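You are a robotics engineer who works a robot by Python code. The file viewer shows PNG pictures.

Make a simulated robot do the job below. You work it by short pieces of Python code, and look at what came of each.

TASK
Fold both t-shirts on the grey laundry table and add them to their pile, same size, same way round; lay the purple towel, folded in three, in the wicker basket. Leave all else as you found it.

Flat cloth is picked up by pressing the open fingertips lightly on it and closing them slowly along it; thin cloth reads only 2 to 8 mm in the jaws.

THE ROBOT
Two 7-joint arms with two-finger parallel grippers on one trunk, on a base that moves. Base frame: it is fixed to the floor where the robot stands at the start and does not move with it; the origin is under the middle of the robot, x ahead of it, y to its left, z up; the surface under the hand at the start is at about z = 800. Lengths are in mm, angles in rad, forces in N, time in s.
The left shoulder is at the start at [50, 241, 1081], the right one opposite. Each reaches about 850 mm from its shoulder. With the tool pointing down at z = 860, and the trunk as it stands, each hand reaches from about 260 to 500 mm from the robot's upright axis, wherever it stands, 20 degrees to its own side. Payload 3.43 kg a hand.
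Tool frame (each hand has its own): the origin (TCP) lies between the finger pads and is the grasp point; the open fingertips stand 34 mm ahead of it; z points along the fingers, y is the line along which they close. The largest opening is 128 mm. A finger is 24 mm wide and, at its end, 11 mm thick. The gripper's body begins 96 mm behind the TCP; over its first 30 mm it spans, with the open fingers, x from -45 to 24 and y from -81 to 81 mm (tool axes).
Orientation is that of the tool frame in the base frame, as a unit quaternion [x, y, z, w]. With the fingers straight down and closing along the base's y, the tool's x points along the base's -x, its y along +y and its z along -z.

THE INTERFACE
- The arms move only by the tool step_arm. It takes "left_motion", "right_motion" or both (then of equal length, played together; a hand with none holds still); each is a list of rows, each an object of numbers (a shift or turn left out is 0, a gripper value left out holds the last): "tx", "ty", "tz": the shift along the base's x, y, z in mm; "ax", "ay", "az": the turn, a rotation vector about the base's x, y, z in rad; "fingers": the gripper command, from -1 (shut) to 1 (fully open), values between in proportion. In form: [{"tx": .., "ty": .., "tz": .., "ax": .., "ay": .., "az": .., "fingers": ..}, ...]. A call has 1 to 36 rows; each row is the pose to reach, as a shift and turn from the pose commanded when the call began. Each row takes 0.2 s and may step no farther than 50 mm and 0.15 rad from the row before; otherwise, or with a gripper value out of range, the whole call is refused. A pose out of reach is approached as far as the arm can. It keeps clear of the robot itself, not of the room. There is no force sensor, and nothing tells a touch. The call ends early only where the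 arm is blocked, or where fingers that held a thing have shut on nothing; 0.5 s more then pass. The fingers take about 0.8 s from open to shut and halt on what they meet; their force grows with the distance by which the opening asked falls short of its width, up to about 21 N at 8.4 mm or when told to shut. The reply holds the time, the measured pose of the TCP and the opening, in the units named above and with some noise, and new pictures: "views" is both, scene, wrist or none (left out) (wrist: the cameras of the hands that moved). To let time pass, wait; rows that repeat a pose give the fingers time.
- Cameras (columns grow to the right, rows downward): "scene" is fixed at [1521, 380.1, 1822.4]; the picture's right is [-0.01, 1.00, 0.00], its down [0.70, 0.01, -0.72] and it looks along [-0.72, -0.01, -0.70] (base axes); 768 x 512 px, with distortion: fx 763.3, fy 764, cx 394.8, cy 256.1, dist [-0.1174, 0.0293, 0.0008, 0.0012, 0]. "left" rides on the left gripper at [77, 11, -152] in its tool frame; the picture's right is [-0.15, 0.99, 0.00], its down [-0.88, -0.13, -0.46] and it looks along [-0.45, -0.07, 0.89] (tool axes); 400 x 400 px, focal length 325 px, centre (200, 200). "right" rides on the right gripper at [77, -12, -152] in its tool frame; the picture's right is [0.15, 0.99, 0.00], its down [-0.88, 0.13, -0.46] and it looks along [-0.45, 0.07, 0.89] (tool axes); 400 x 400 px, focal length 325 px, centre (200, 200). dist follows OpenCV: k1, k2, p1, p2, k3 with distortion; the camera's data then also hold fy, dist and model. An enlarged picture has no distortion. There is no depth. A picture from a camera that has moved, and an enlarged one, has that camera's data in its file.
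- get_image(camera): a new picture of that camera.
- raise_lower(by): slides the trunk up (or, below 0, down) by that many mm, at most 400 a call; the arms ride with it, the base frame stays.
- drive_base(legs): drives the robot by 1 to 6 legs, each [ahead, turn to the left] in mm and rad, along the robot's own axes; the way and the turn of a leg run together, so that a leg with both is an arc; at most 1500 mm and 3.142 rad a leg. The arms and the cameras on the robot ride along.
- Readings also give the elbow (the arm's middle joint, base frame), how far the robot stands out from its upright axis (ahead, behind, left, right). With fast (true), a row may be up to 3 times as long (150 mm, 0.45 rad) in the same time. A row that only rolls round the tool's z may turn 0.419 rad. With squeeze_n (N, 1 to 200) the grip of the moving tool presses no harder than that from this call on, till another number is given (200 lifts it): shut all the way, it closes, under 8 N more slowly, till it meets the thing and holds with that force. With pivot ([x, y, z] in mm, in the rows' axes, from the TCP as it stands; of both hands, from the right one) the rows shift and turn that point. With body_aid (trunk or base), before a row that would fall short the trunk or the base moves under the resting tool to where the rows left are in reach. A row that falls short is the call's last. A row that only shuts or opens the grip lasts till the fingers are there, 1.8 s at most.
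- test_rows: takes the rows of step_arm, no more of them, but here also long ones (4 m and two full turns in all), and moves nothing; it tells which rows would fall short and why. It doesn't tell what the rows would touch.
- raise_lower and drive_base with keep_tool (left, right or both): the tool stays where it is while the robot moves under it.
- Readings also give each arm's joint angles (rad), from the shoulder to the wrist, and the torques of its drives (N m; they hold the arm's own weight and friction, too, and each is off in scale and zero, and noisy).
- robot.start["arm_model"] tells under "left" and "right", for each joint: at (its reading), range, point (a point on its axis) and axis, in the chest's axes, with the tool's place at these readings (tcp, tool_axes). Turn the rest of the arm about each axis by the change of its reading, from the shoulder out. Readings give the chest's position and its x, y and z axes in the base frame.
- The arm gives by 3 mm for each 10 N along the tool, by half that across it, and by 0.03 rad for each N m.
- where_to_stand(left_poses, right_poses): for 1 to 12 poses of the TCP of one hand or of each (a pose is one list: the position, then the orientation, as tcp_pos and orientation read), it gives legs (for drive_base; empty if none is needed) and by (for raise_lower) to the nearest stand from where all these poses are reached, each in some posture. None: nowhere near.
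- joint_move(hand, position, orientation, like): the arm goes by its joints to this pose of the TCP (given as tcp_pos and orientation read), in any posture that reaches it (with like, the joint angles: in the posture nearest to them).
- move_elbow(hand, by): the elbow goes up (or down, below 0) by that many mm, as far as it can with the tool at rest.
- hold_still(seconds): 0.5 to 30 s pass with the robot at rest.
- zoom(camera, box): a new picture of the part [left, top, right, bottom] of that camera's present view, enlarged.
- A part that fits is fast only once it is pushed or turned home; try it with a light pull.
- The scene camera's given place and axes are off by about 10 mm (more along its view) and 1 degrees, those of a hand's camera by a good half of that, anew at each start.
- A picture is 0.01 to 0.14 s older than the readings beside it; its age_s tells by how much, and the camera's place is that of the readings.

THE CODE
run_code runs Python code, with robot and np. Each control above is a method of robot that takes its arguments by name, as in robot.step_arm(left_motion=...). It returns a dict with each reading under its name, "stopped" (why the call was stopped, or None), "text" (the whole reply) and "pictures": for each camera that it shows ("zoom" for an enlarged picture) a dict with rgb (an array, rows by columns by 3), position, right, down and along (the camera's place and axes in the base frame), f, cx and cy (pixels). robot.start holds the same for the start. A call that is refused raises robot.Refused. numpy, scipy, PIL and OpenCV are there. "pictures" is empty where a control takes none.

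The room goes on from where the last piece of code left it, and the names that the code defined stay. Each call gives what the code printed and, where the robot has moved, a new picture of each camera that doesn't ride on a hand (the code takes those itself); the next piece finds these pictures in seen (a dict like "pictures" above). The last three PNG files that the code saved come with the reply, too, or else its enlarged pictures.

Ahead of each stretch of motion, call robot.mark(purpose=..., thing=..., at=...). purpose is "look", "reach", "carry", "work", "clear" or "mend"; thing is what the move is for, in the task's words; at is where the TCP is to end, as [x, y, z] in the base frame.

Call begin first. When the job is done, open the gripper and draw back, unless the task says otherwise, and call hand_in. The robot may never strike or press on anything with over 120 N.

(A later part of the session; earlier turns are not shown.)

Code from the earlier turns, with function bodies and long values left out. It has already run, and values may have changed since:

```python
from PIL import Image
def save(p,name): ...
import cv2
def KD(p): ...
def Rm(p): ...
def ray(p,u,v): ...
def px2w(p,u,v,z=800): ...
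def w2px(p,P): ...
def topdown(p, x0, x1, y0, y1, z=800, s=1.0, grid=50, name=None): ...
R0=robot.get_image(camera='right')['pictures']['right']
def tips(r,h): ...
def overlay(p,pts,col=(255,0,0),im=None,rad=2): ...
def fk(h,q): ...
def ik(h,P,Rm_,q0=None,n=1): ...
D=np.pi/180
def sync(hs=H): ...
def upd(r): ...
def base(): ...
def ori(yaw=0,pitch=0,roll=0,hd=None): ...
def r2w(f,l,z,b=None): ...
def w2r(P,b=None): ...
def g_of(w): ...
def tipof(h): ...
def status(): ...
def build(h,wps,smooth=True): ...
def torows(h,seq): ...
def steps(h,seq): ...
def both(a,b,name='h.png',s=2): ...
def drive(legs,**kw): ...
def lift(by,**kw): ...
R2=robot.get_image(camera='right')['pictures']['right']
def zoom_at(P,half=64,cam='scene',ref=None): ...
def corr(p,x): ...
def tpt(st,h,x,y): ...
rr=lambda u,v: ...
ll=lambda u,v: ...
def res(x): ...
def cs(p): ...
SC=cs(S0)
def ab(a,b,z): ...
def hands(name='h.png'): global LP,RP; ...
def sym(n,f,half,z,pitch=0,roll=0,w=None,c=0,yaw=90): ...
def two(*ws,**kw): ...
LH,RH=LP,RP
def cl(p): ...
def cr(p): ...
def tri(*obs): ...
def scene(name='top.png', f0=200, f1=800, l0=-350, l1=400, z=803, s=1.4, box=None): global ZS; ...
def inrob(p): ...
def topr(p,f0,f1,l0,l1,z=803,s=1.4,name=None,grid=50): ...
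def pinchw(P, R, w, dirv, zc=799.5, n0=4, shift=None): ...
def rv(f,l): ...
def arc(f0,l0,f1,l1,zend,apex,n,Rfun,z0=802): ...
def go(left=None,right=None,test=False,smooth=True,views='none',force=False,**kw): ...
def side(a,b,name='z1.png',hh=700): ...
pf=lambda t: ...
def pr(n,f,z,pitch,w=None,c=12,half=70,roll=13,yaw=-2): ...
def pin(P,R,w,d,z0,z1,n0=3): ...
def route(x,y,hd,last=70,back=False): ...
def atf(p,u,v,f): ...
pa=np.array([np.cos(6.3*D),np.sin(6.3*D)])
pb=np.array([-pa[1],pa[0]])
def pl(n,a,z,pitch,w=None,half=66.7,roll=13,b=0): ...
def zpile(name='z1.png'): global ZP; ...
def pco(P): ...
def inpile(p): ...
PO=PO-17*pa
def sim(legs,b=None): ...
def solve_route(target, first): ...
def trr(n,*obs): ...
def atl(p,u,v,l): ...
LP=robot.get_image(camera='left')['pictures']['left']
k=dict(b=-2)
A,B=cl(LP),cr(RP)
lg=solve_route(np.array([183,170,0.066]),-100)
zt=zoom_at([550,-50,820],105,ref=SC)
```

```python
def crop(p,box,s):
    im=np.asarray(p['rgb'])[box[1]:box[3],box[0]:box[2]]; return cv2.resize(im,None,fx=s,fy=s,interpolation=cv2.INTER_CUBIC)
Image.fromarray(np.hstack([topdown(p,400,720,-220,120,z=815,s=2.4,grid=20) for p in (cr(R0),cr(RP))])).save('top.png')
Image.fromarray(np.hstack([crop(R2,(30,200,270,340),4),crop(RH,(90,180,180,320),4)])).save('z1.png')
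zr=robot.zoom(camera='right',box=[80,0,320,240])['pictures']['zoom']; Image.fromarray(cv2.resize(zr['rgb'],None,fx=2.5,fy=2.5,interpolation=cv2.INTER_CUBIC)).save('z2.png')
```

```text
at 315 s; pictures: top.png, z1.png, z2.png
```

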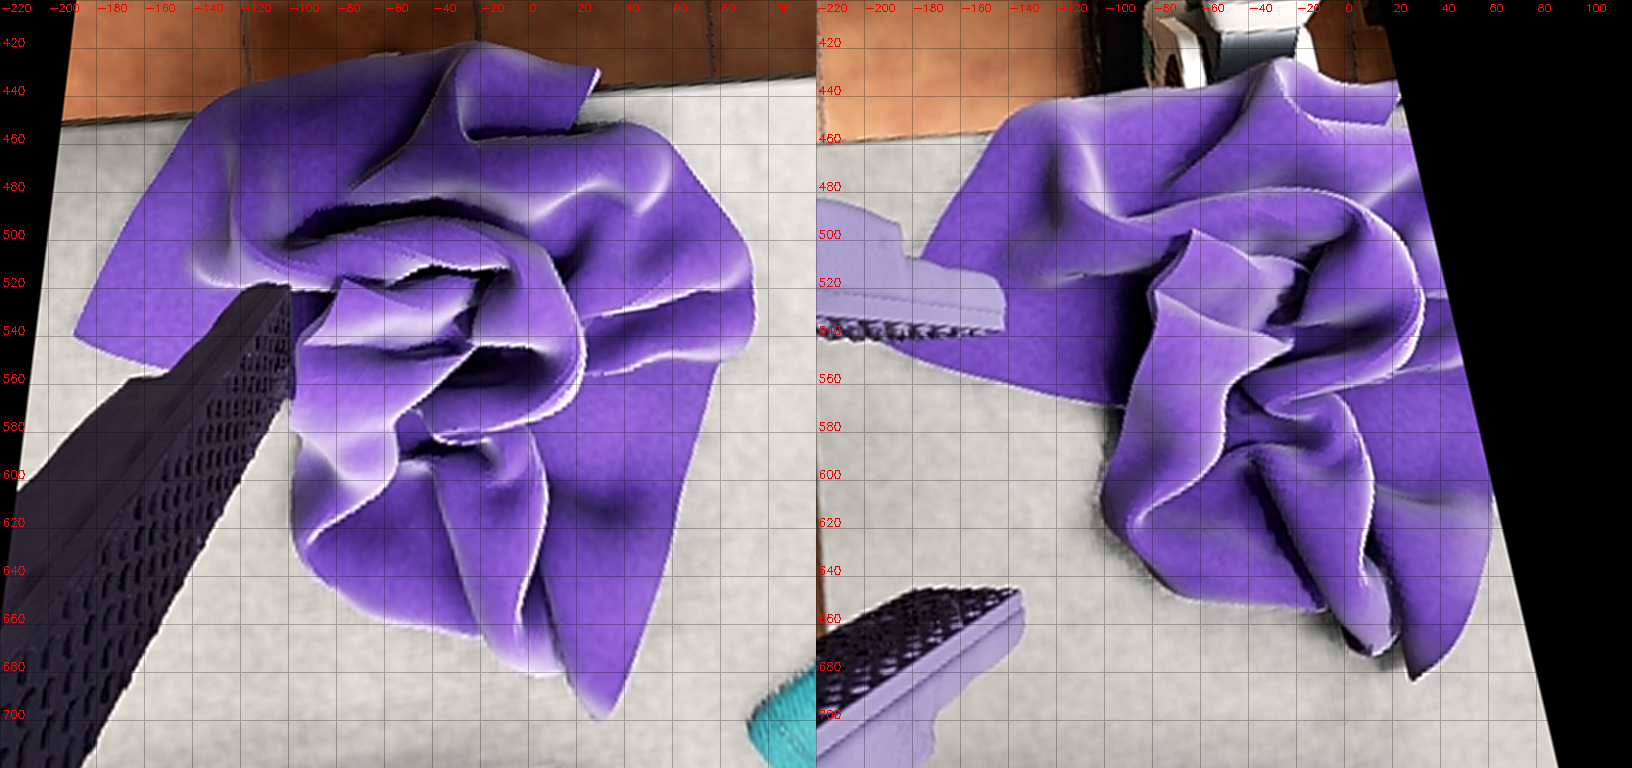

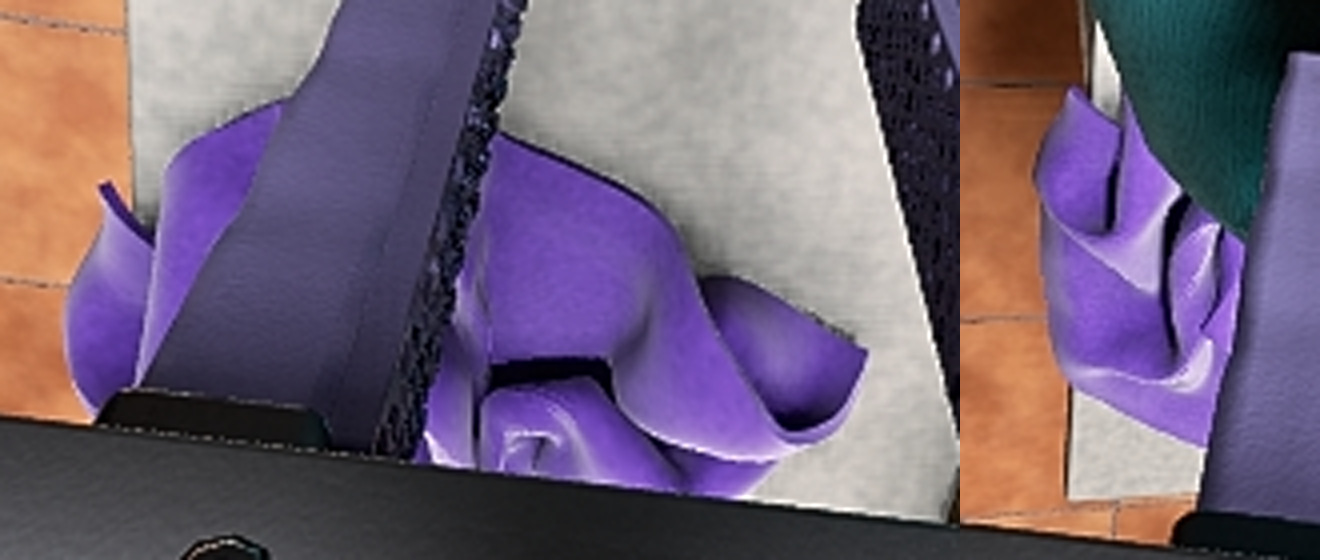

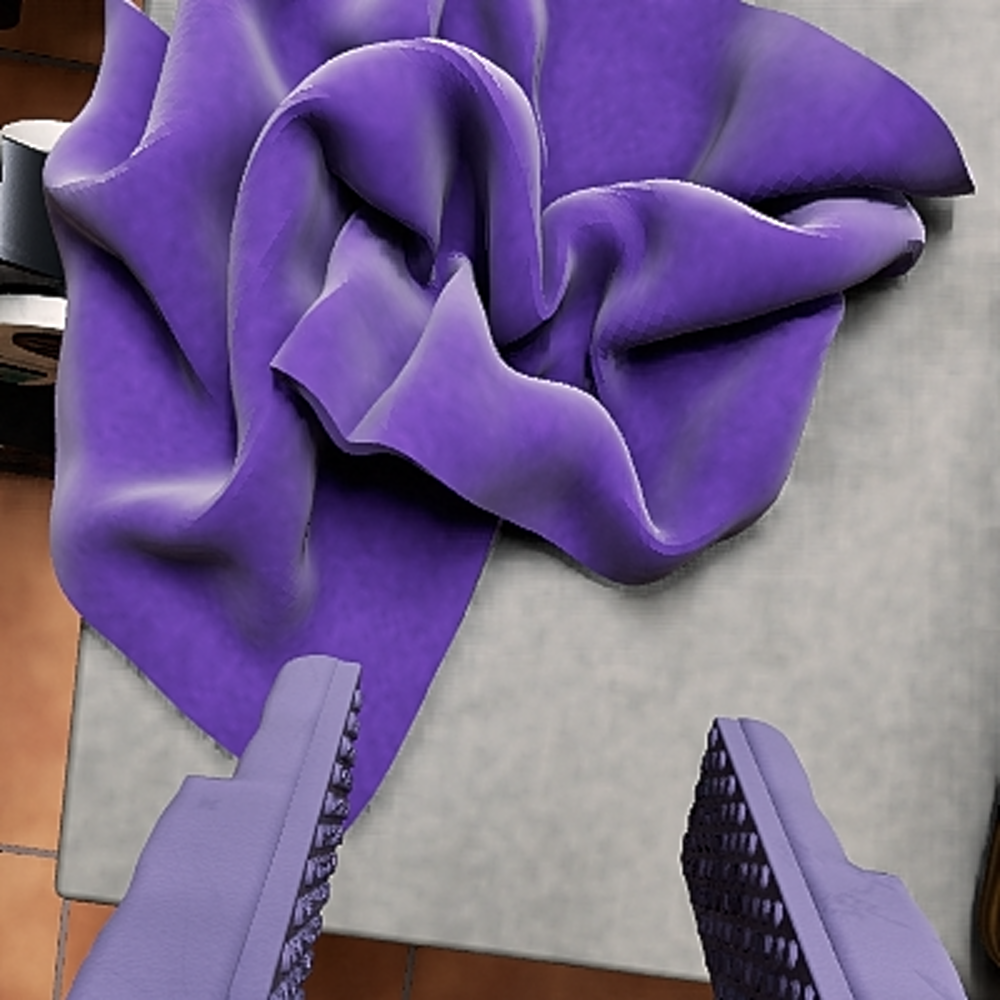

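```python
status()
import inspect
hands()
r=robot.get_image(camera='scene')
from PIL import Image
Image.fromarray(r['pictures']['scene']['rgb']).save('sc.png')
```

```text
left tip [ 606.5  310.5 1019.3] rel [ 432.  119. 1019.] err [0. 0. 0.] w 49.7 q [2.19, 0.64, -1.76, 1.67, -0.97, 1.57, -0.55] tau [12.6, -0.76, 6.34, -2.72, 0.04, -0.25, 0.1]
right tip [ 575.7 -142.4 1029.7] rel [ 370. -331. 1030.] err [0. 0. 0.] w 49.7 q [2.29, 1.29, -1.75, 1.77, -0.98, 1.85, -0.93] tau [8.1, -7.44, 6.74, -1.24, 0.25, -0.15, -0.04]
base [183.6  161.9    0.07] chest z 1082.6 out [500.0, 280.0, 480.0, 600.0] t 315.4
at 315 s; pictures: h.png, sc.png
```

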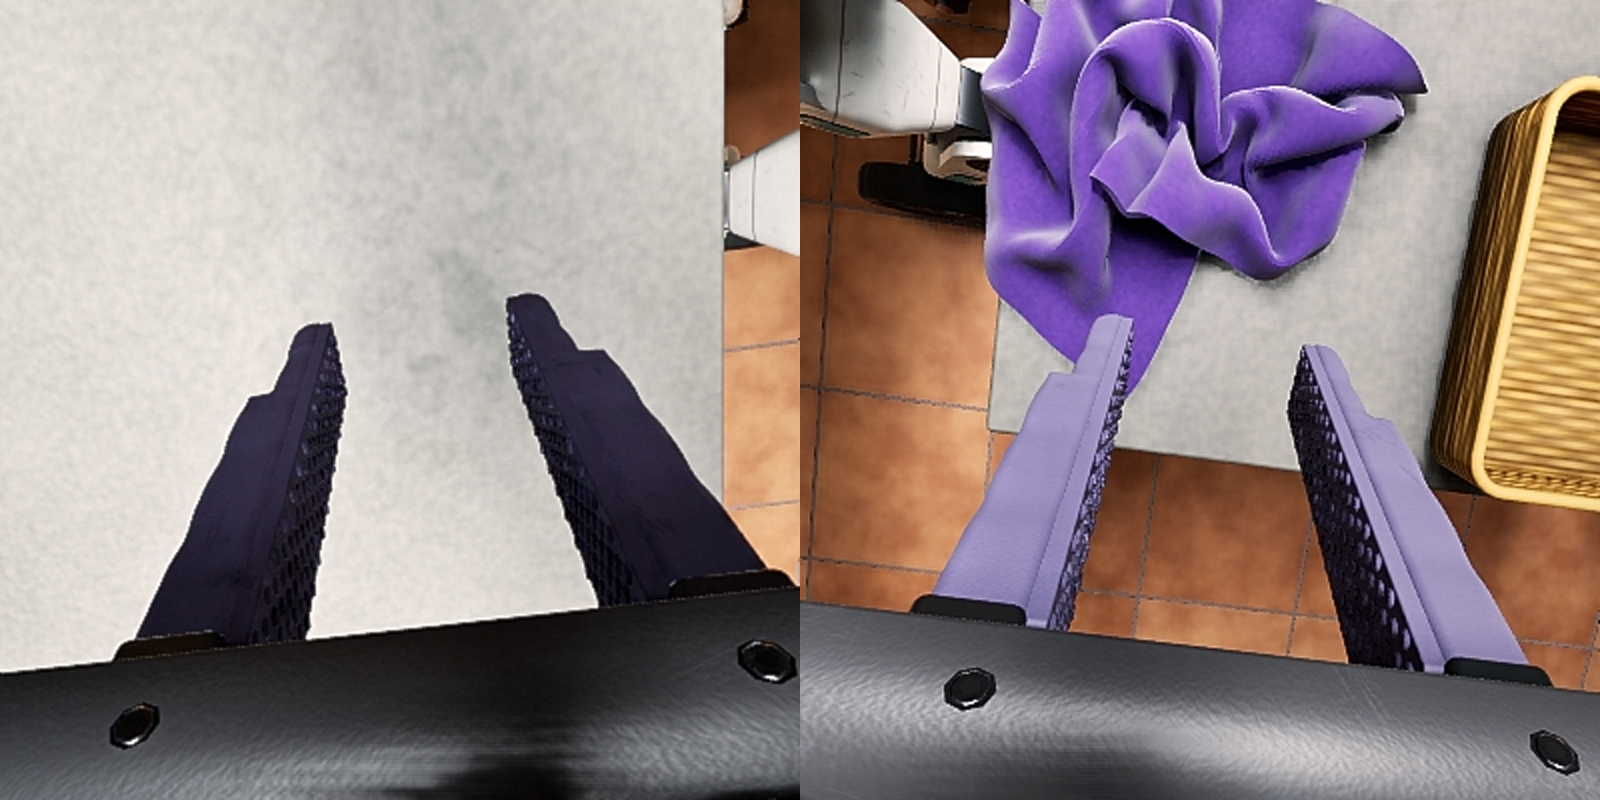

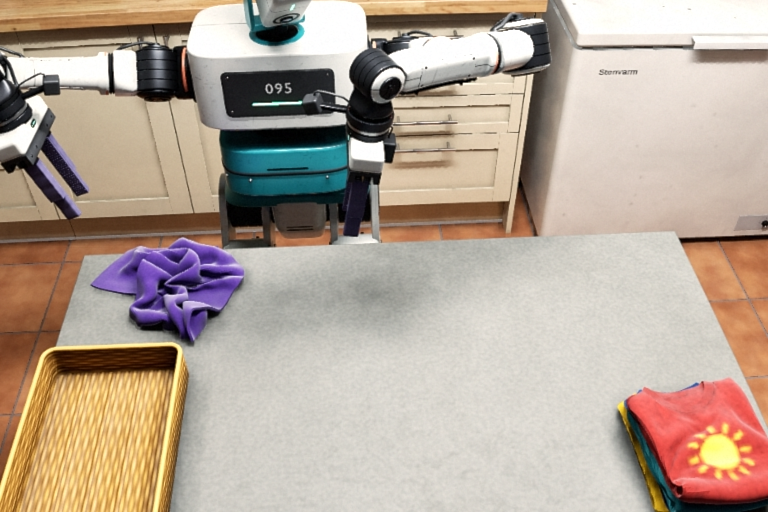

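```python
z1=robot.zoom(camera='scene',box=[80,225,260,345])['pictures']['zoom']
save(z1,'z1.png') if False else Image.fromarray(z1['rgb']).resize((1536,1024),Image.LANCZOS).save('z1.png')
z2=robot.zoom(camera='right',box=[80,0,320,240])['pictures']['zoom']
Image.fromarray(z2['rgb']).resize((1100,1100),Image.LANCZOS).save('z2.png')
print(z1['rgb'].shape,z2['rgb'].shape)
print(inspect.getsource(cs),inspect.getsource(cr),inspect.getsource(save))
```

```text
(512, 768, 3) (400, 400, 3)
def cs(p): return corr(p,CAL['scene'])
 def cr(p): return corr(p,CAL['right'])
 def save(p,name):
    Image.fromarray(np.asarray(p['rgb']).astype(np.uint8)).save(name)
at 315 s; pictures: z1.png, z2.png
```

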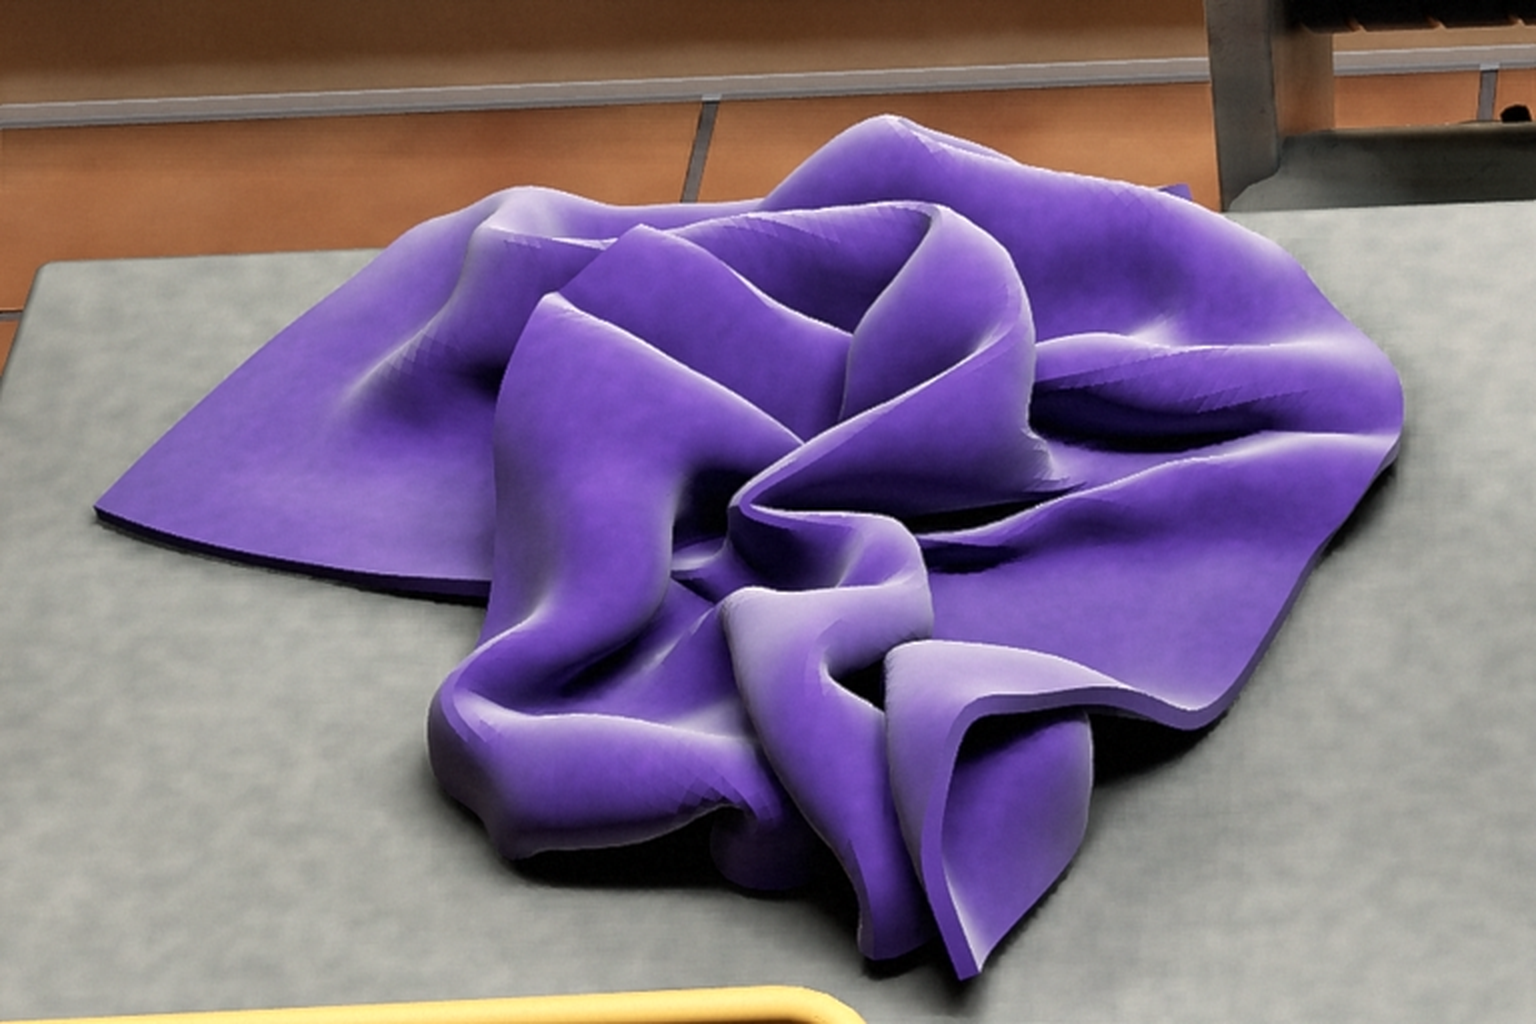

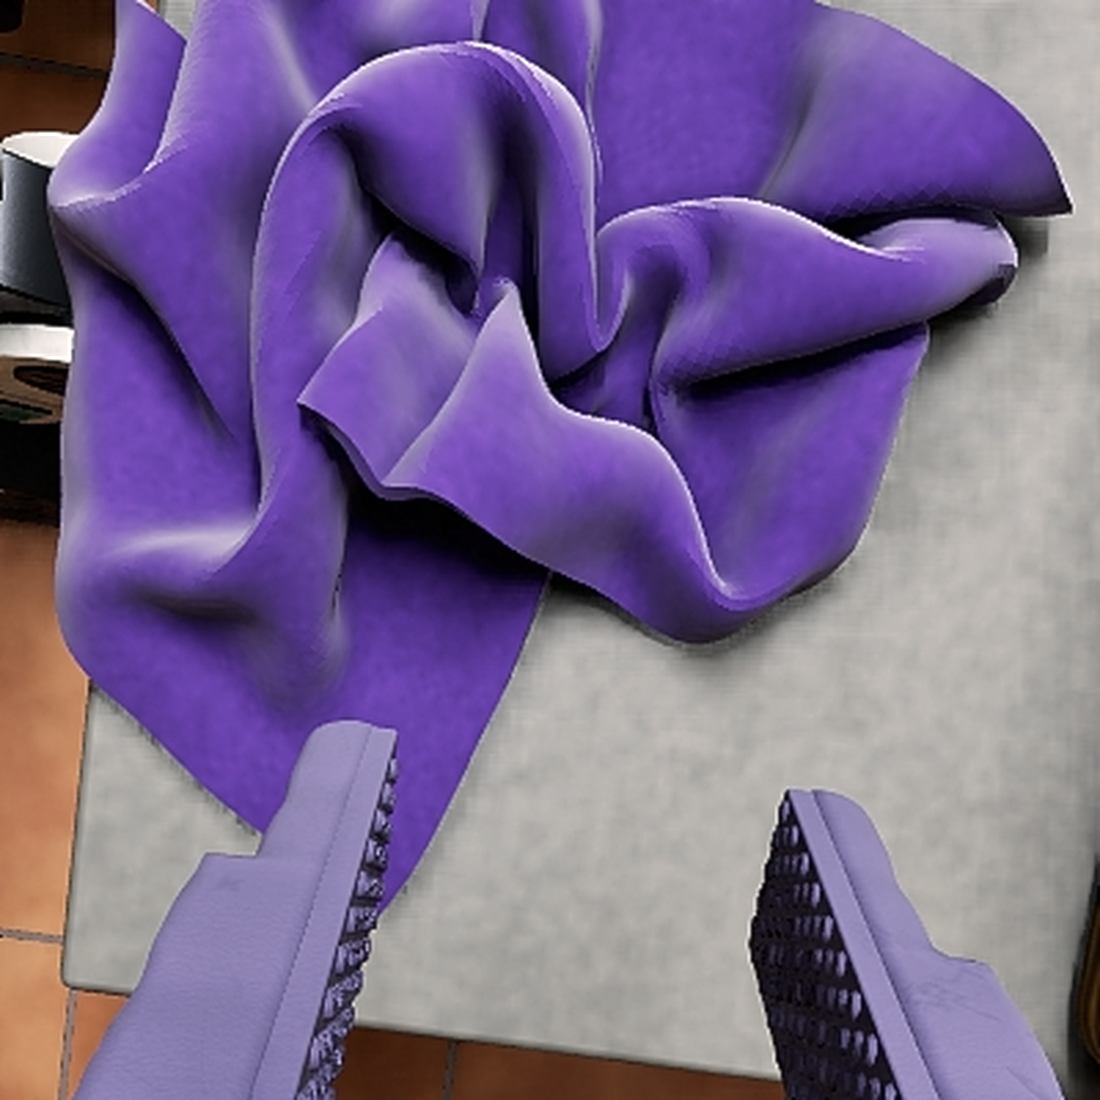

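```python
def pose(tip,R):
    return list(map(float,np.r_[np.array(tip)-34*R.as_matrix()[:,2],R.as_quat()]))
def stand(L,Rr):
    r=robot.where_to_stand(left_poses=L,right_poses=Rr)
    legs=r.get('legs'); 
    print(r['text'][:260].replace('\n',' '), '->', None if not legs else np.round(sim(legs),2))
hd=3.5*D
N=np.array([793,-80,815.]); F=np.array([1053,-66,815.])
for pN,pF,rF in [(20,20,0),(30,30,-15),(35,40,-20),(20,50,-25)]:
    print(pN,pF,rF)
    stand([pose(F,ori(90,pF,rF,hd=hd))],[pose(N,ori(-90,pN,0,hd=hd))])
print('right end')
hd2=93.5*D
stand([pose(N,ori(0,10,0,hd=hd2))],[pose(F,ori(0,10,0,hd=hd2))])
stand([pose(N,ori(180,10,0,hd=hd2))],[pose(F,ori(180,10,0,hd=hd2))])
```

```text
20 20 0
legs: [[0.0, -0.983], [811.2, 0.0], [0.0, -0.588]] by: 0.0 -> [ 679.55 -480.04   -1.5 ]
30 30 -15
legs: [[0.0, -0.983], [811.2, 0.0], [0.0, -0.588]] by: 0.0 -> [ 679.55 -480.04   -1.5 ]
35 40 -20
legs: None by: None -> None
20 50 -25
legs: [[0.0, -1.571], [225.0, 0.0], [0.0, 1.309]] by: -100.0 -> [199.29 -62.55  -0.19]
right end
legs: [[0.0, -0.983], [811.2, 0.0], [0.0, 2.03]] by: 0.0 -> [ 679.55 -480.04    1.12]
legs: [[0.0, -0.983], [811.2, 0.0], [0.0, 2.03]] by: 0.0 -> [ 679.55 -480.04    1.12]
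at 315 s; pictures: scene
```

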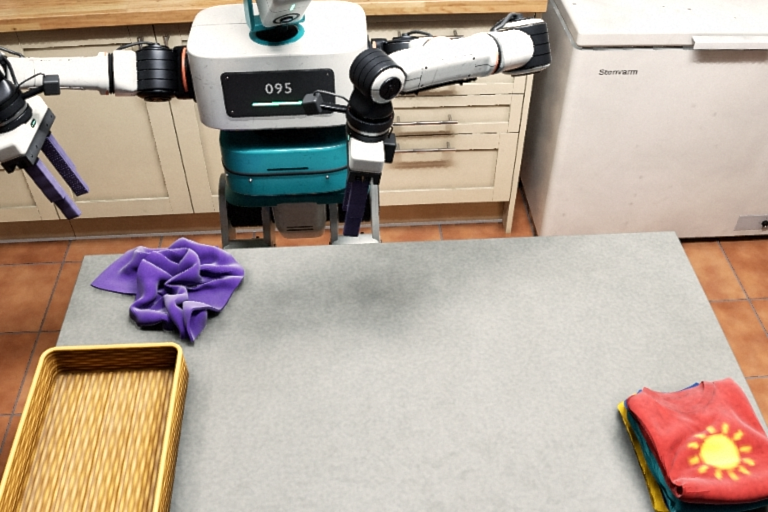

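```python
A=cs(z1); B=cr(z2)
def t2(n,a,b):
    P,e=tri((A,(a[0]/2,a[1]/2)),(B,(b[0]/2.75,b[1]/2.75))); print(n,P.round(),e); return P
C4=t2('C4',(645,228),(302,403))
K=t2('K',(550,295),(385,490))
Q=t2('Q',(805,440),(510,285))
E1=t2('E1',(850,335),(390,240))
E0=t2('E0',(770,300),(350,330))
C2=t2('C2',(968,972),(1070,211))
M=t2('M',(490,585),(550,570))
C1=px2w(A,95/2,512/2,802) if False else None
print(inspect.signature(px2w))
z3=robot.zoom(camera='scene',box=[130,240,200,287])['pictures']['zoom']
Image.fromarray(z3['rgb']).resize((1152,768),Image.LANCZOS).save('z1.png')
z4=robot.zoom(camera='right',box=[130,35,230,135])['pictures']['zoom']
Image.fromarray(z4['rgb']).resize((1000,1000),Image.LANCZOS).save('z2.png')
```

```text
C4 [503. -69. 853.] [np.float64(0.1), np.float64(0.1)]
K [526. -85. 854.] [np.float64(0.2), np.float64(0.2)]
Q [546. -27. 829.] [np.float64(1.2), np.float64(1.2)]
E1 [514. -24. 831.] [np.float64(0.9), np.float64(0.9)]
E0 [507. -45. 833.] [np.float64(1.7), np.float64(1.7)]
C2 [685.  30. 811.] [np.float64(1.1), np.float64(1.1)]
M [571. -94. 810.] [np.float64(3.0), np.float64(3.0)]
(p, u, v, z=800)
at 315 s; pictures: z1.png, z2.png
```

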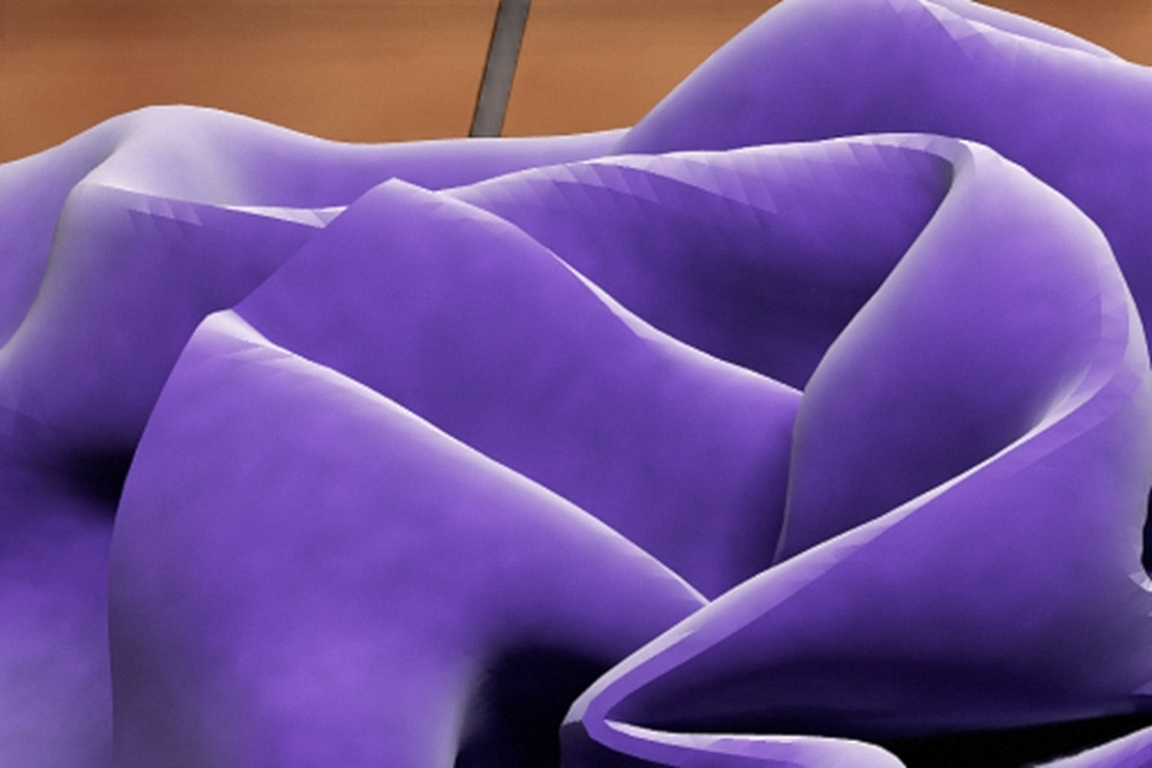

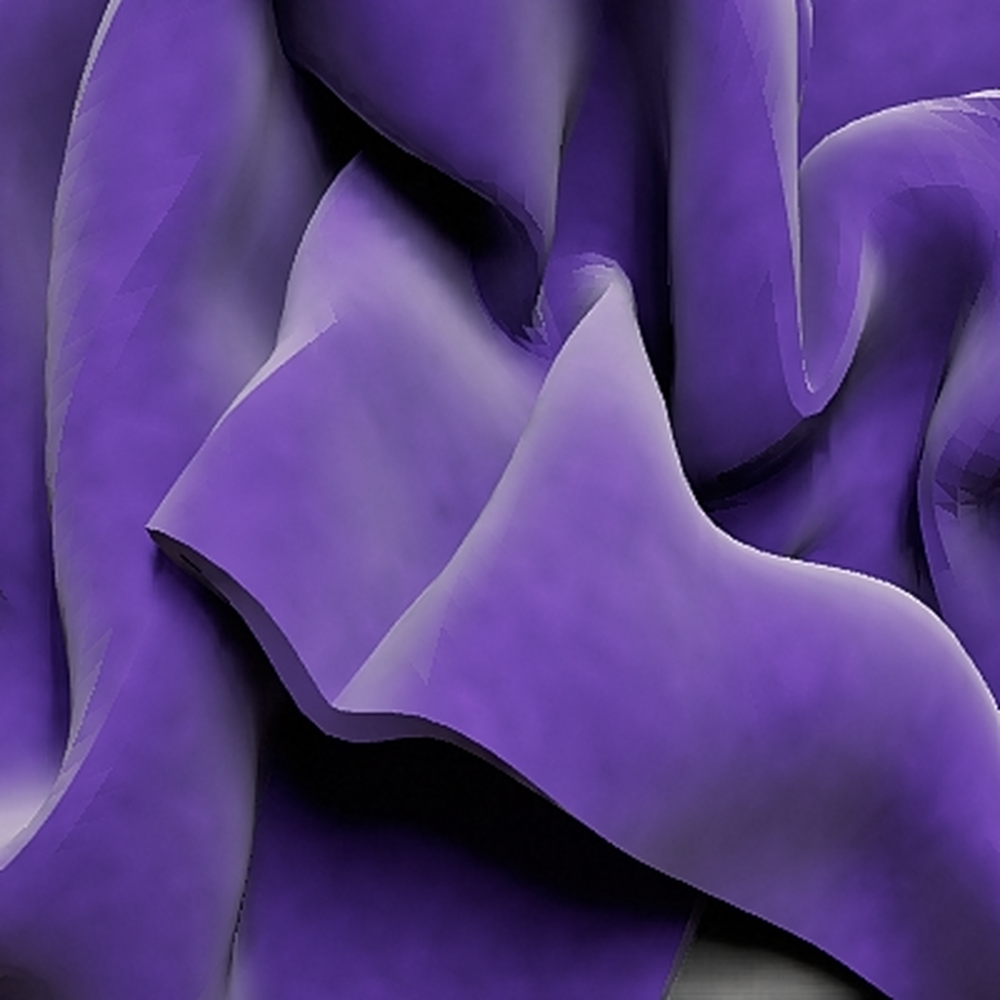

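```python
z3=robot.zoom(camera='scene',box=[165,292,240,345])['pictures']['zoom']
Image.fromarray(z3['rgb']).resize((z3['rgb'].shape[1]*3//2,z3['rgb'].shape[0]*3//2),Image.LANCZOS).save('z1.png')
z4=robot.zoom(camera='right',box=[225,0,325,100])['pictures']['zoom']
Image.fromarray(z4['rgb']).resize((1000,1000),Image.LANCZOS).save('z2.png')
z5=robot.zoom(camera='right',box=[80,0,180,100])['pictures']['zoom']
Image.fromarray(z5['rgb']).resize((1000,1000),Image.LANCZOS).save('z3.png')
print(z3['rgb'].shape)
```

```text
(512, 768, 3)
at 315 s; pictures: z1.png, z2.png, z3.png
```

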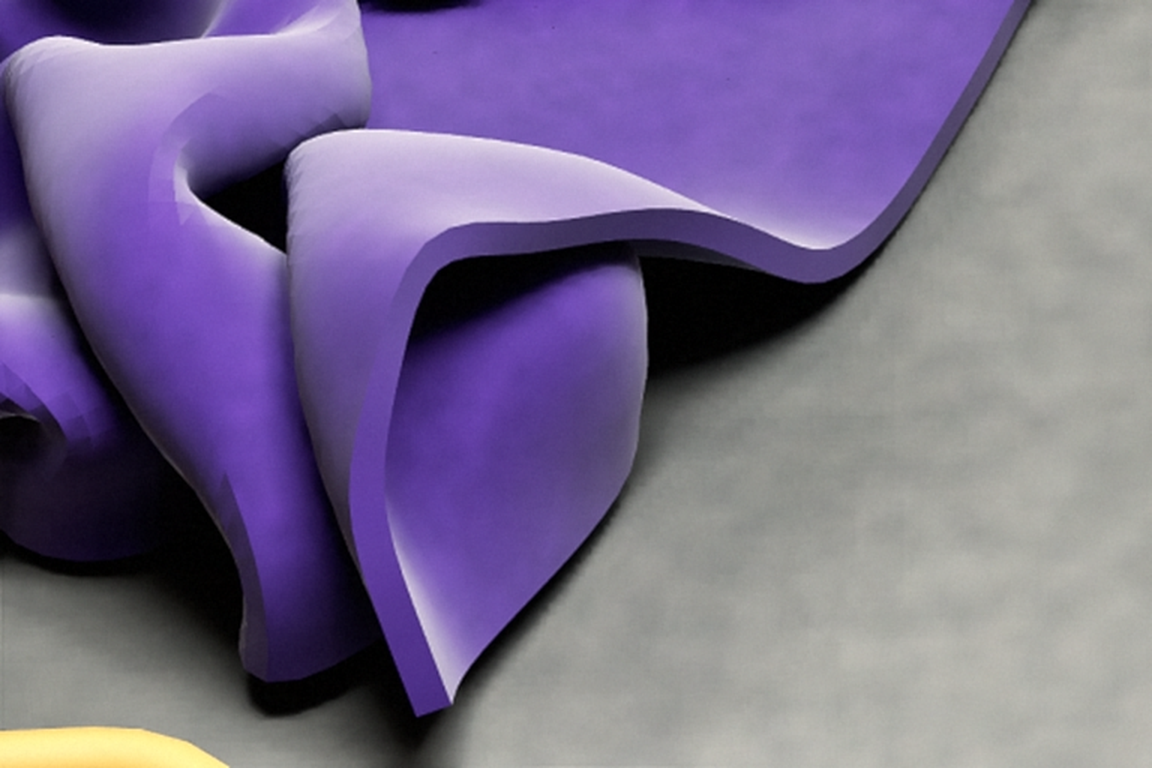

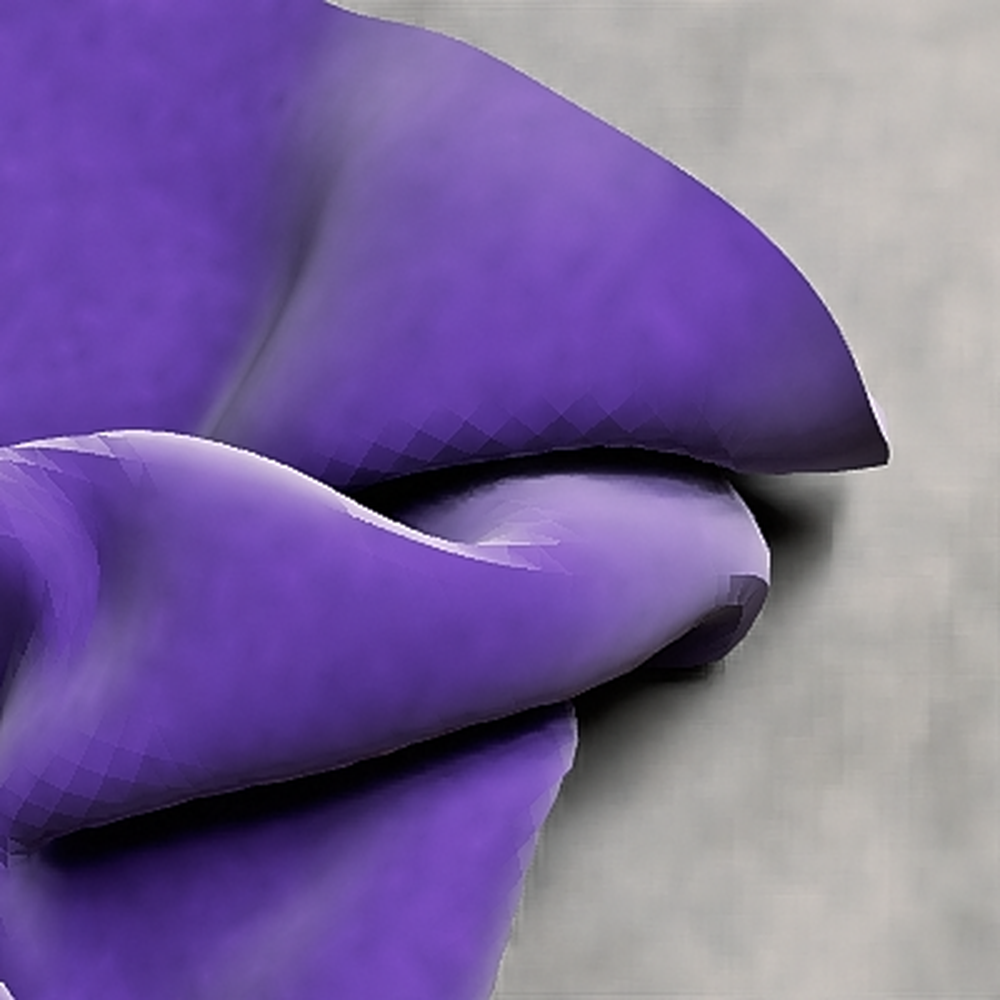

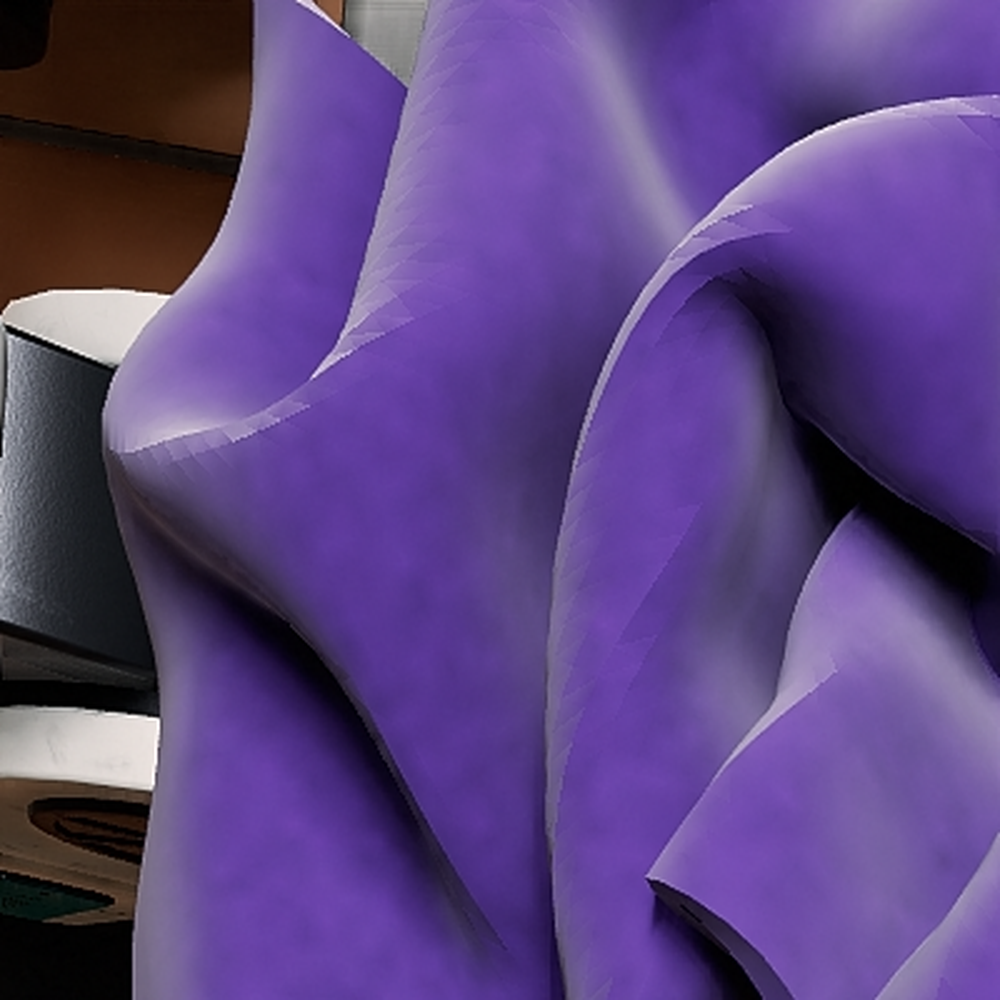

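```python
f=lambda u,v,z=804: np.array(px2w(A,u/2,v/2,z)).ravel()
C1=f(96,507); a=f(260,552); b=f(250,355)
print(C1.round(),a.round(),b.round())
g=lambda u,v,z=804: np.array(px2w(B,u/2.75,v/2.75,z)).ravel()
print('right cam',g(385,912).round(),g(470,770).round(),g(255,832).round(),g(150,735).round())
e1=(a-C1); e1/=np.linalg.norm(e1); e2=(b-C1); e2/=np.linalg.norm(e2)
print(np.degrees(np.arctan2(e1[1],e1[0])),np.degrees(np.arctan2(e2[1],e2[0])))
```

```text
[ 544. -194.  804.] [ 558. -153.  804.] [ 495. -172.  804.]
right cam [ 544. -194.  804.] [ 560. -149.  804.] [ 504. -179.  804.] [ 471. -158.  804.]
71.31949661521128 156.42679281757881
at 315 s; pictures: none, as the robot has not moved
```

```python
e1=np.array([np.cos(71*D),np.sin(71*D),0]); n1=np.array([np.cos(161*D),np.sin(161*D),0])
Pc1=np.array([544,-194,801.])+21*e1+20*n1
Rc1=ori(-90,0,3,hd=-19*D)
robot.mark(purpose='reach',thing='purple towel',at=[float(Pc1[0]),float(Pc1[1]),835.])
go(right=[(7,np.r_[Pc1[:2],828],Rc1,46)])
status(); hands()
```

```text
left tip [ 606.4  310.4 1019.4] rel [ 432.  119. 1019.] err [-0.1 -0.1  0.1] w 49.7 q [2.19, 0.64, -1.76, 1.67, -0.97, 1.57, -0.55] tau [12.37, -1.49, 6.76, -2.62, 0.03, -0.22, 0.09]
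right tip [ 531.8 -167.5  827.5] rel [ 324. -353.  828.] err [-0.   0.  -0.5] w 46.5 q [1.96, 1.52, -1.91, 2.25, -1.5, 1.55, -0.44] tau [6.96, -3.85, 6.79, 0.48, 0.09, -0.01, -0.08]
base [183.6  161.8    0.07] chest z 1082.6 out [500.0, 280.0, 480.0, 610.0] t 317.3
at 317 s; pictures: scene, h.png
```

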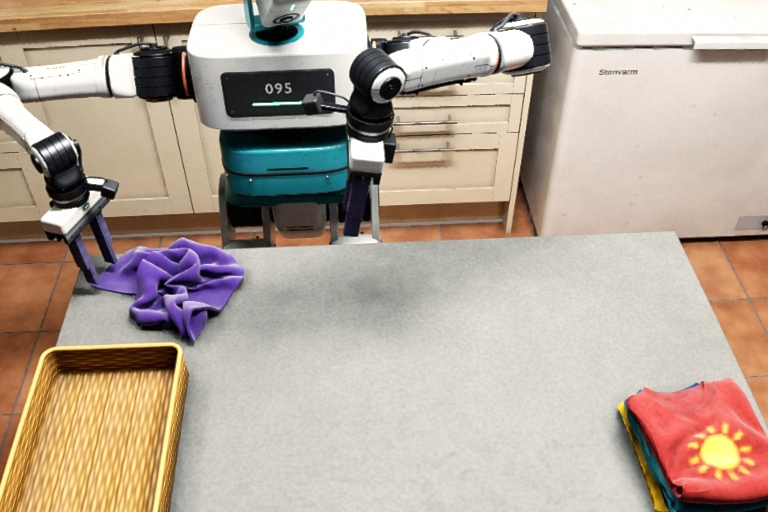

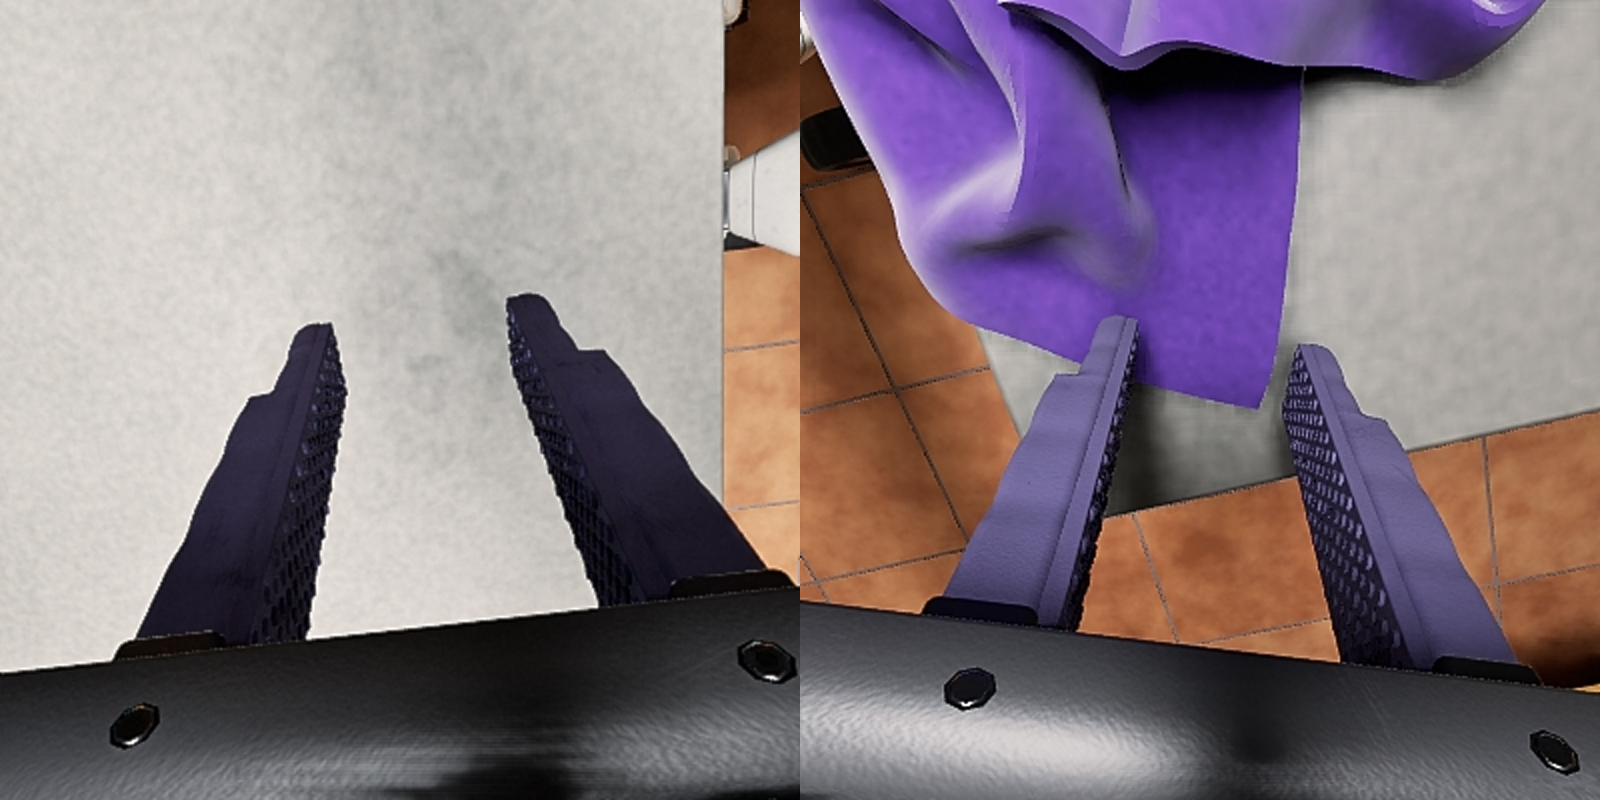

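```python
p=cr(RP)
print([np.array(px2w(p,*rr(u,v),804)).ravel().round() for u,v in [(1259,408),(1285,280),(1140,383)]])
robot.mark(purpose='reach',thing='purple towel',at=[float(Pc1[0]),float(Pc1[1]),835.])
Pp=Pc1-1.5*e1
go(right=[(3,np.r_[Pp[:2],801],None,None),(1,None,None,None),(7,np.r_[Pp[:2]-n1[:2]*10,801],None,0),(2,None,None,None)])
status(); hands()
```

```text
[array([ 544., -194.,  804.]), array([ 558., -150.,  804.]), array([ 505., -177.,  804.])]
left tip [ 606.   310.7 1019.5] rel [ 432.  119. 1020.] err [-0.5  0.2  0.2] w 49.7 q [2.19, 0.64, -1.76, 1.67, -0.97, 1.57, -0.55] tau [12.05, -1.08, 6.39, -2.68, 0.03, -0.27, 0.09]
right tip [ 540.1 -171.9  803.4] rel [ 332. -358.  803.] err [-0.6  0.4  2.4] w 12.7 q [1.89, 1.51, -1.94, 2.22, -1.56, 1.48, -0.46] tau [5.0, -3.72, 5.42, -0.12, -0.53, -0.19, -0.03]
base [183.5  161.9    0.07] chest z 1082.7 out [500.0, 280.0, 480.0, 610.0] t 321.1
at 321 s; pictures: scene, h.png
```

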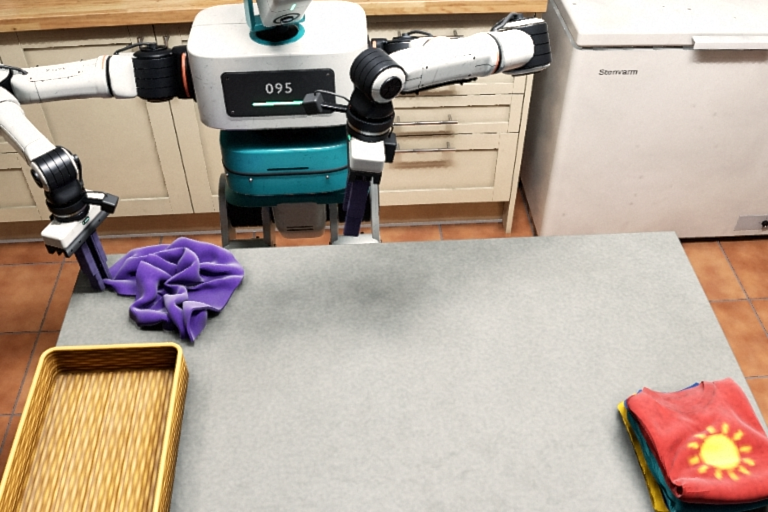

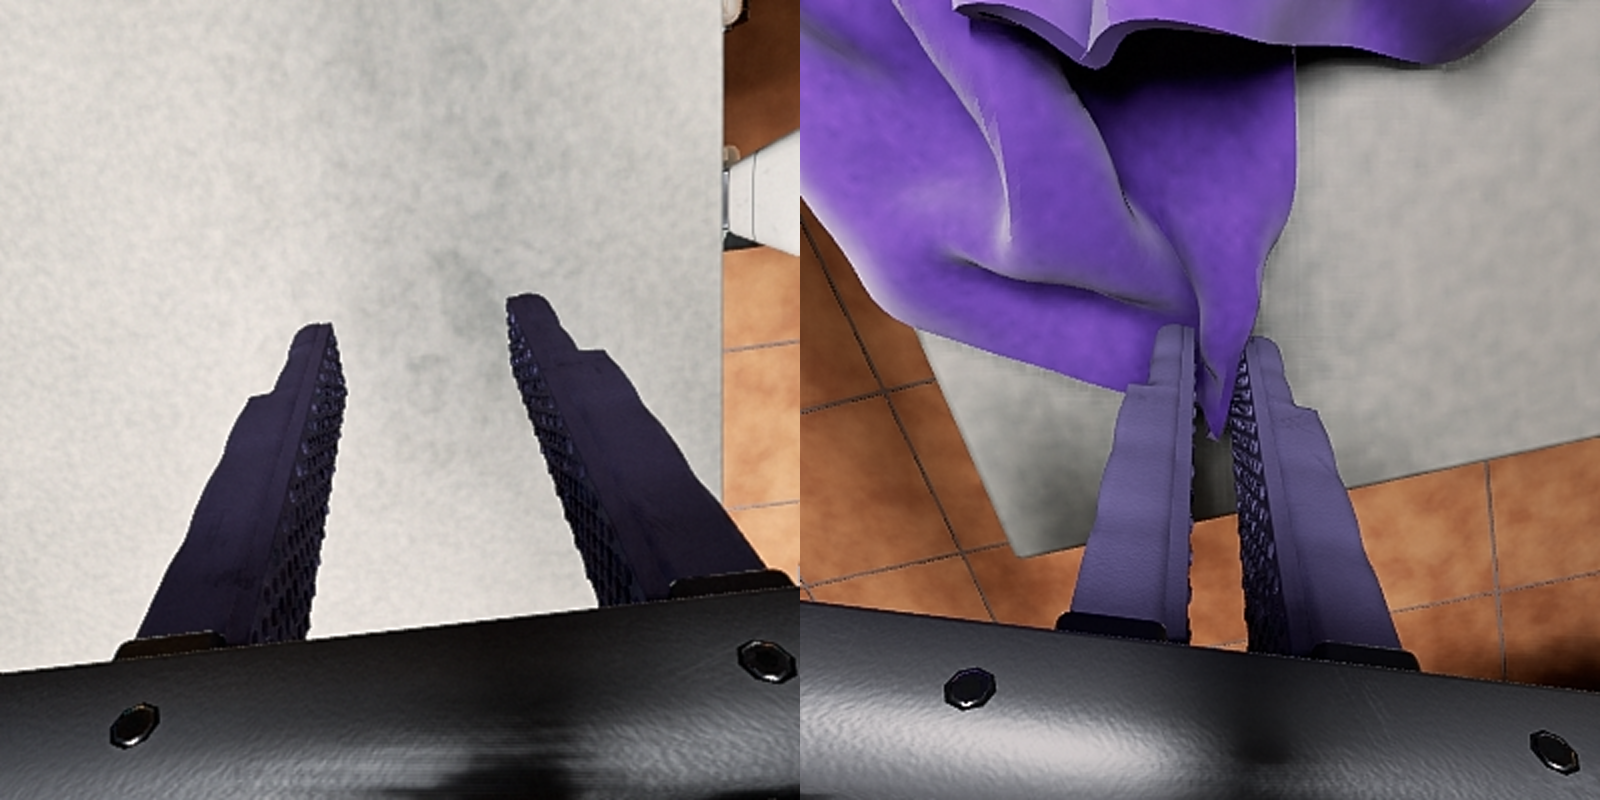

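```python
robot.mark(purpose='work',thing='purple towel',at=[float(x) for x in r2w(450,-120,1340)])
lift(135); status(); hands()
```

```text
left tip [ 606.3  310.4 1153.5] rel [ 432.  119. 1154.] err [0. 0. 0.] w 49.7 q [2.19, 0.64, -1.75, 1.67, -0.97, 1.57, -0.54] tau [12.66, -1.67, 6.7, -2.91, 0.11, -0.1, 0.02]
right tip [ 541.2 -172.7  935.6] rel [ 333. -359.  936.] err [0. 0. 0.] w 12.5 q [1.96, 1.5, -2.01, 2.22, -1.56, 1.46, -0.46] tau [7.42, -4.73, 7.03, 0.43, 0.08, 0.01, -0.01]
base [183.6  161.8    0.07] chest z 1217.6 out [500.0, 280.0, 480.0, 610.0] t 323.4
at 324 s; pictures: scene, h.png
```

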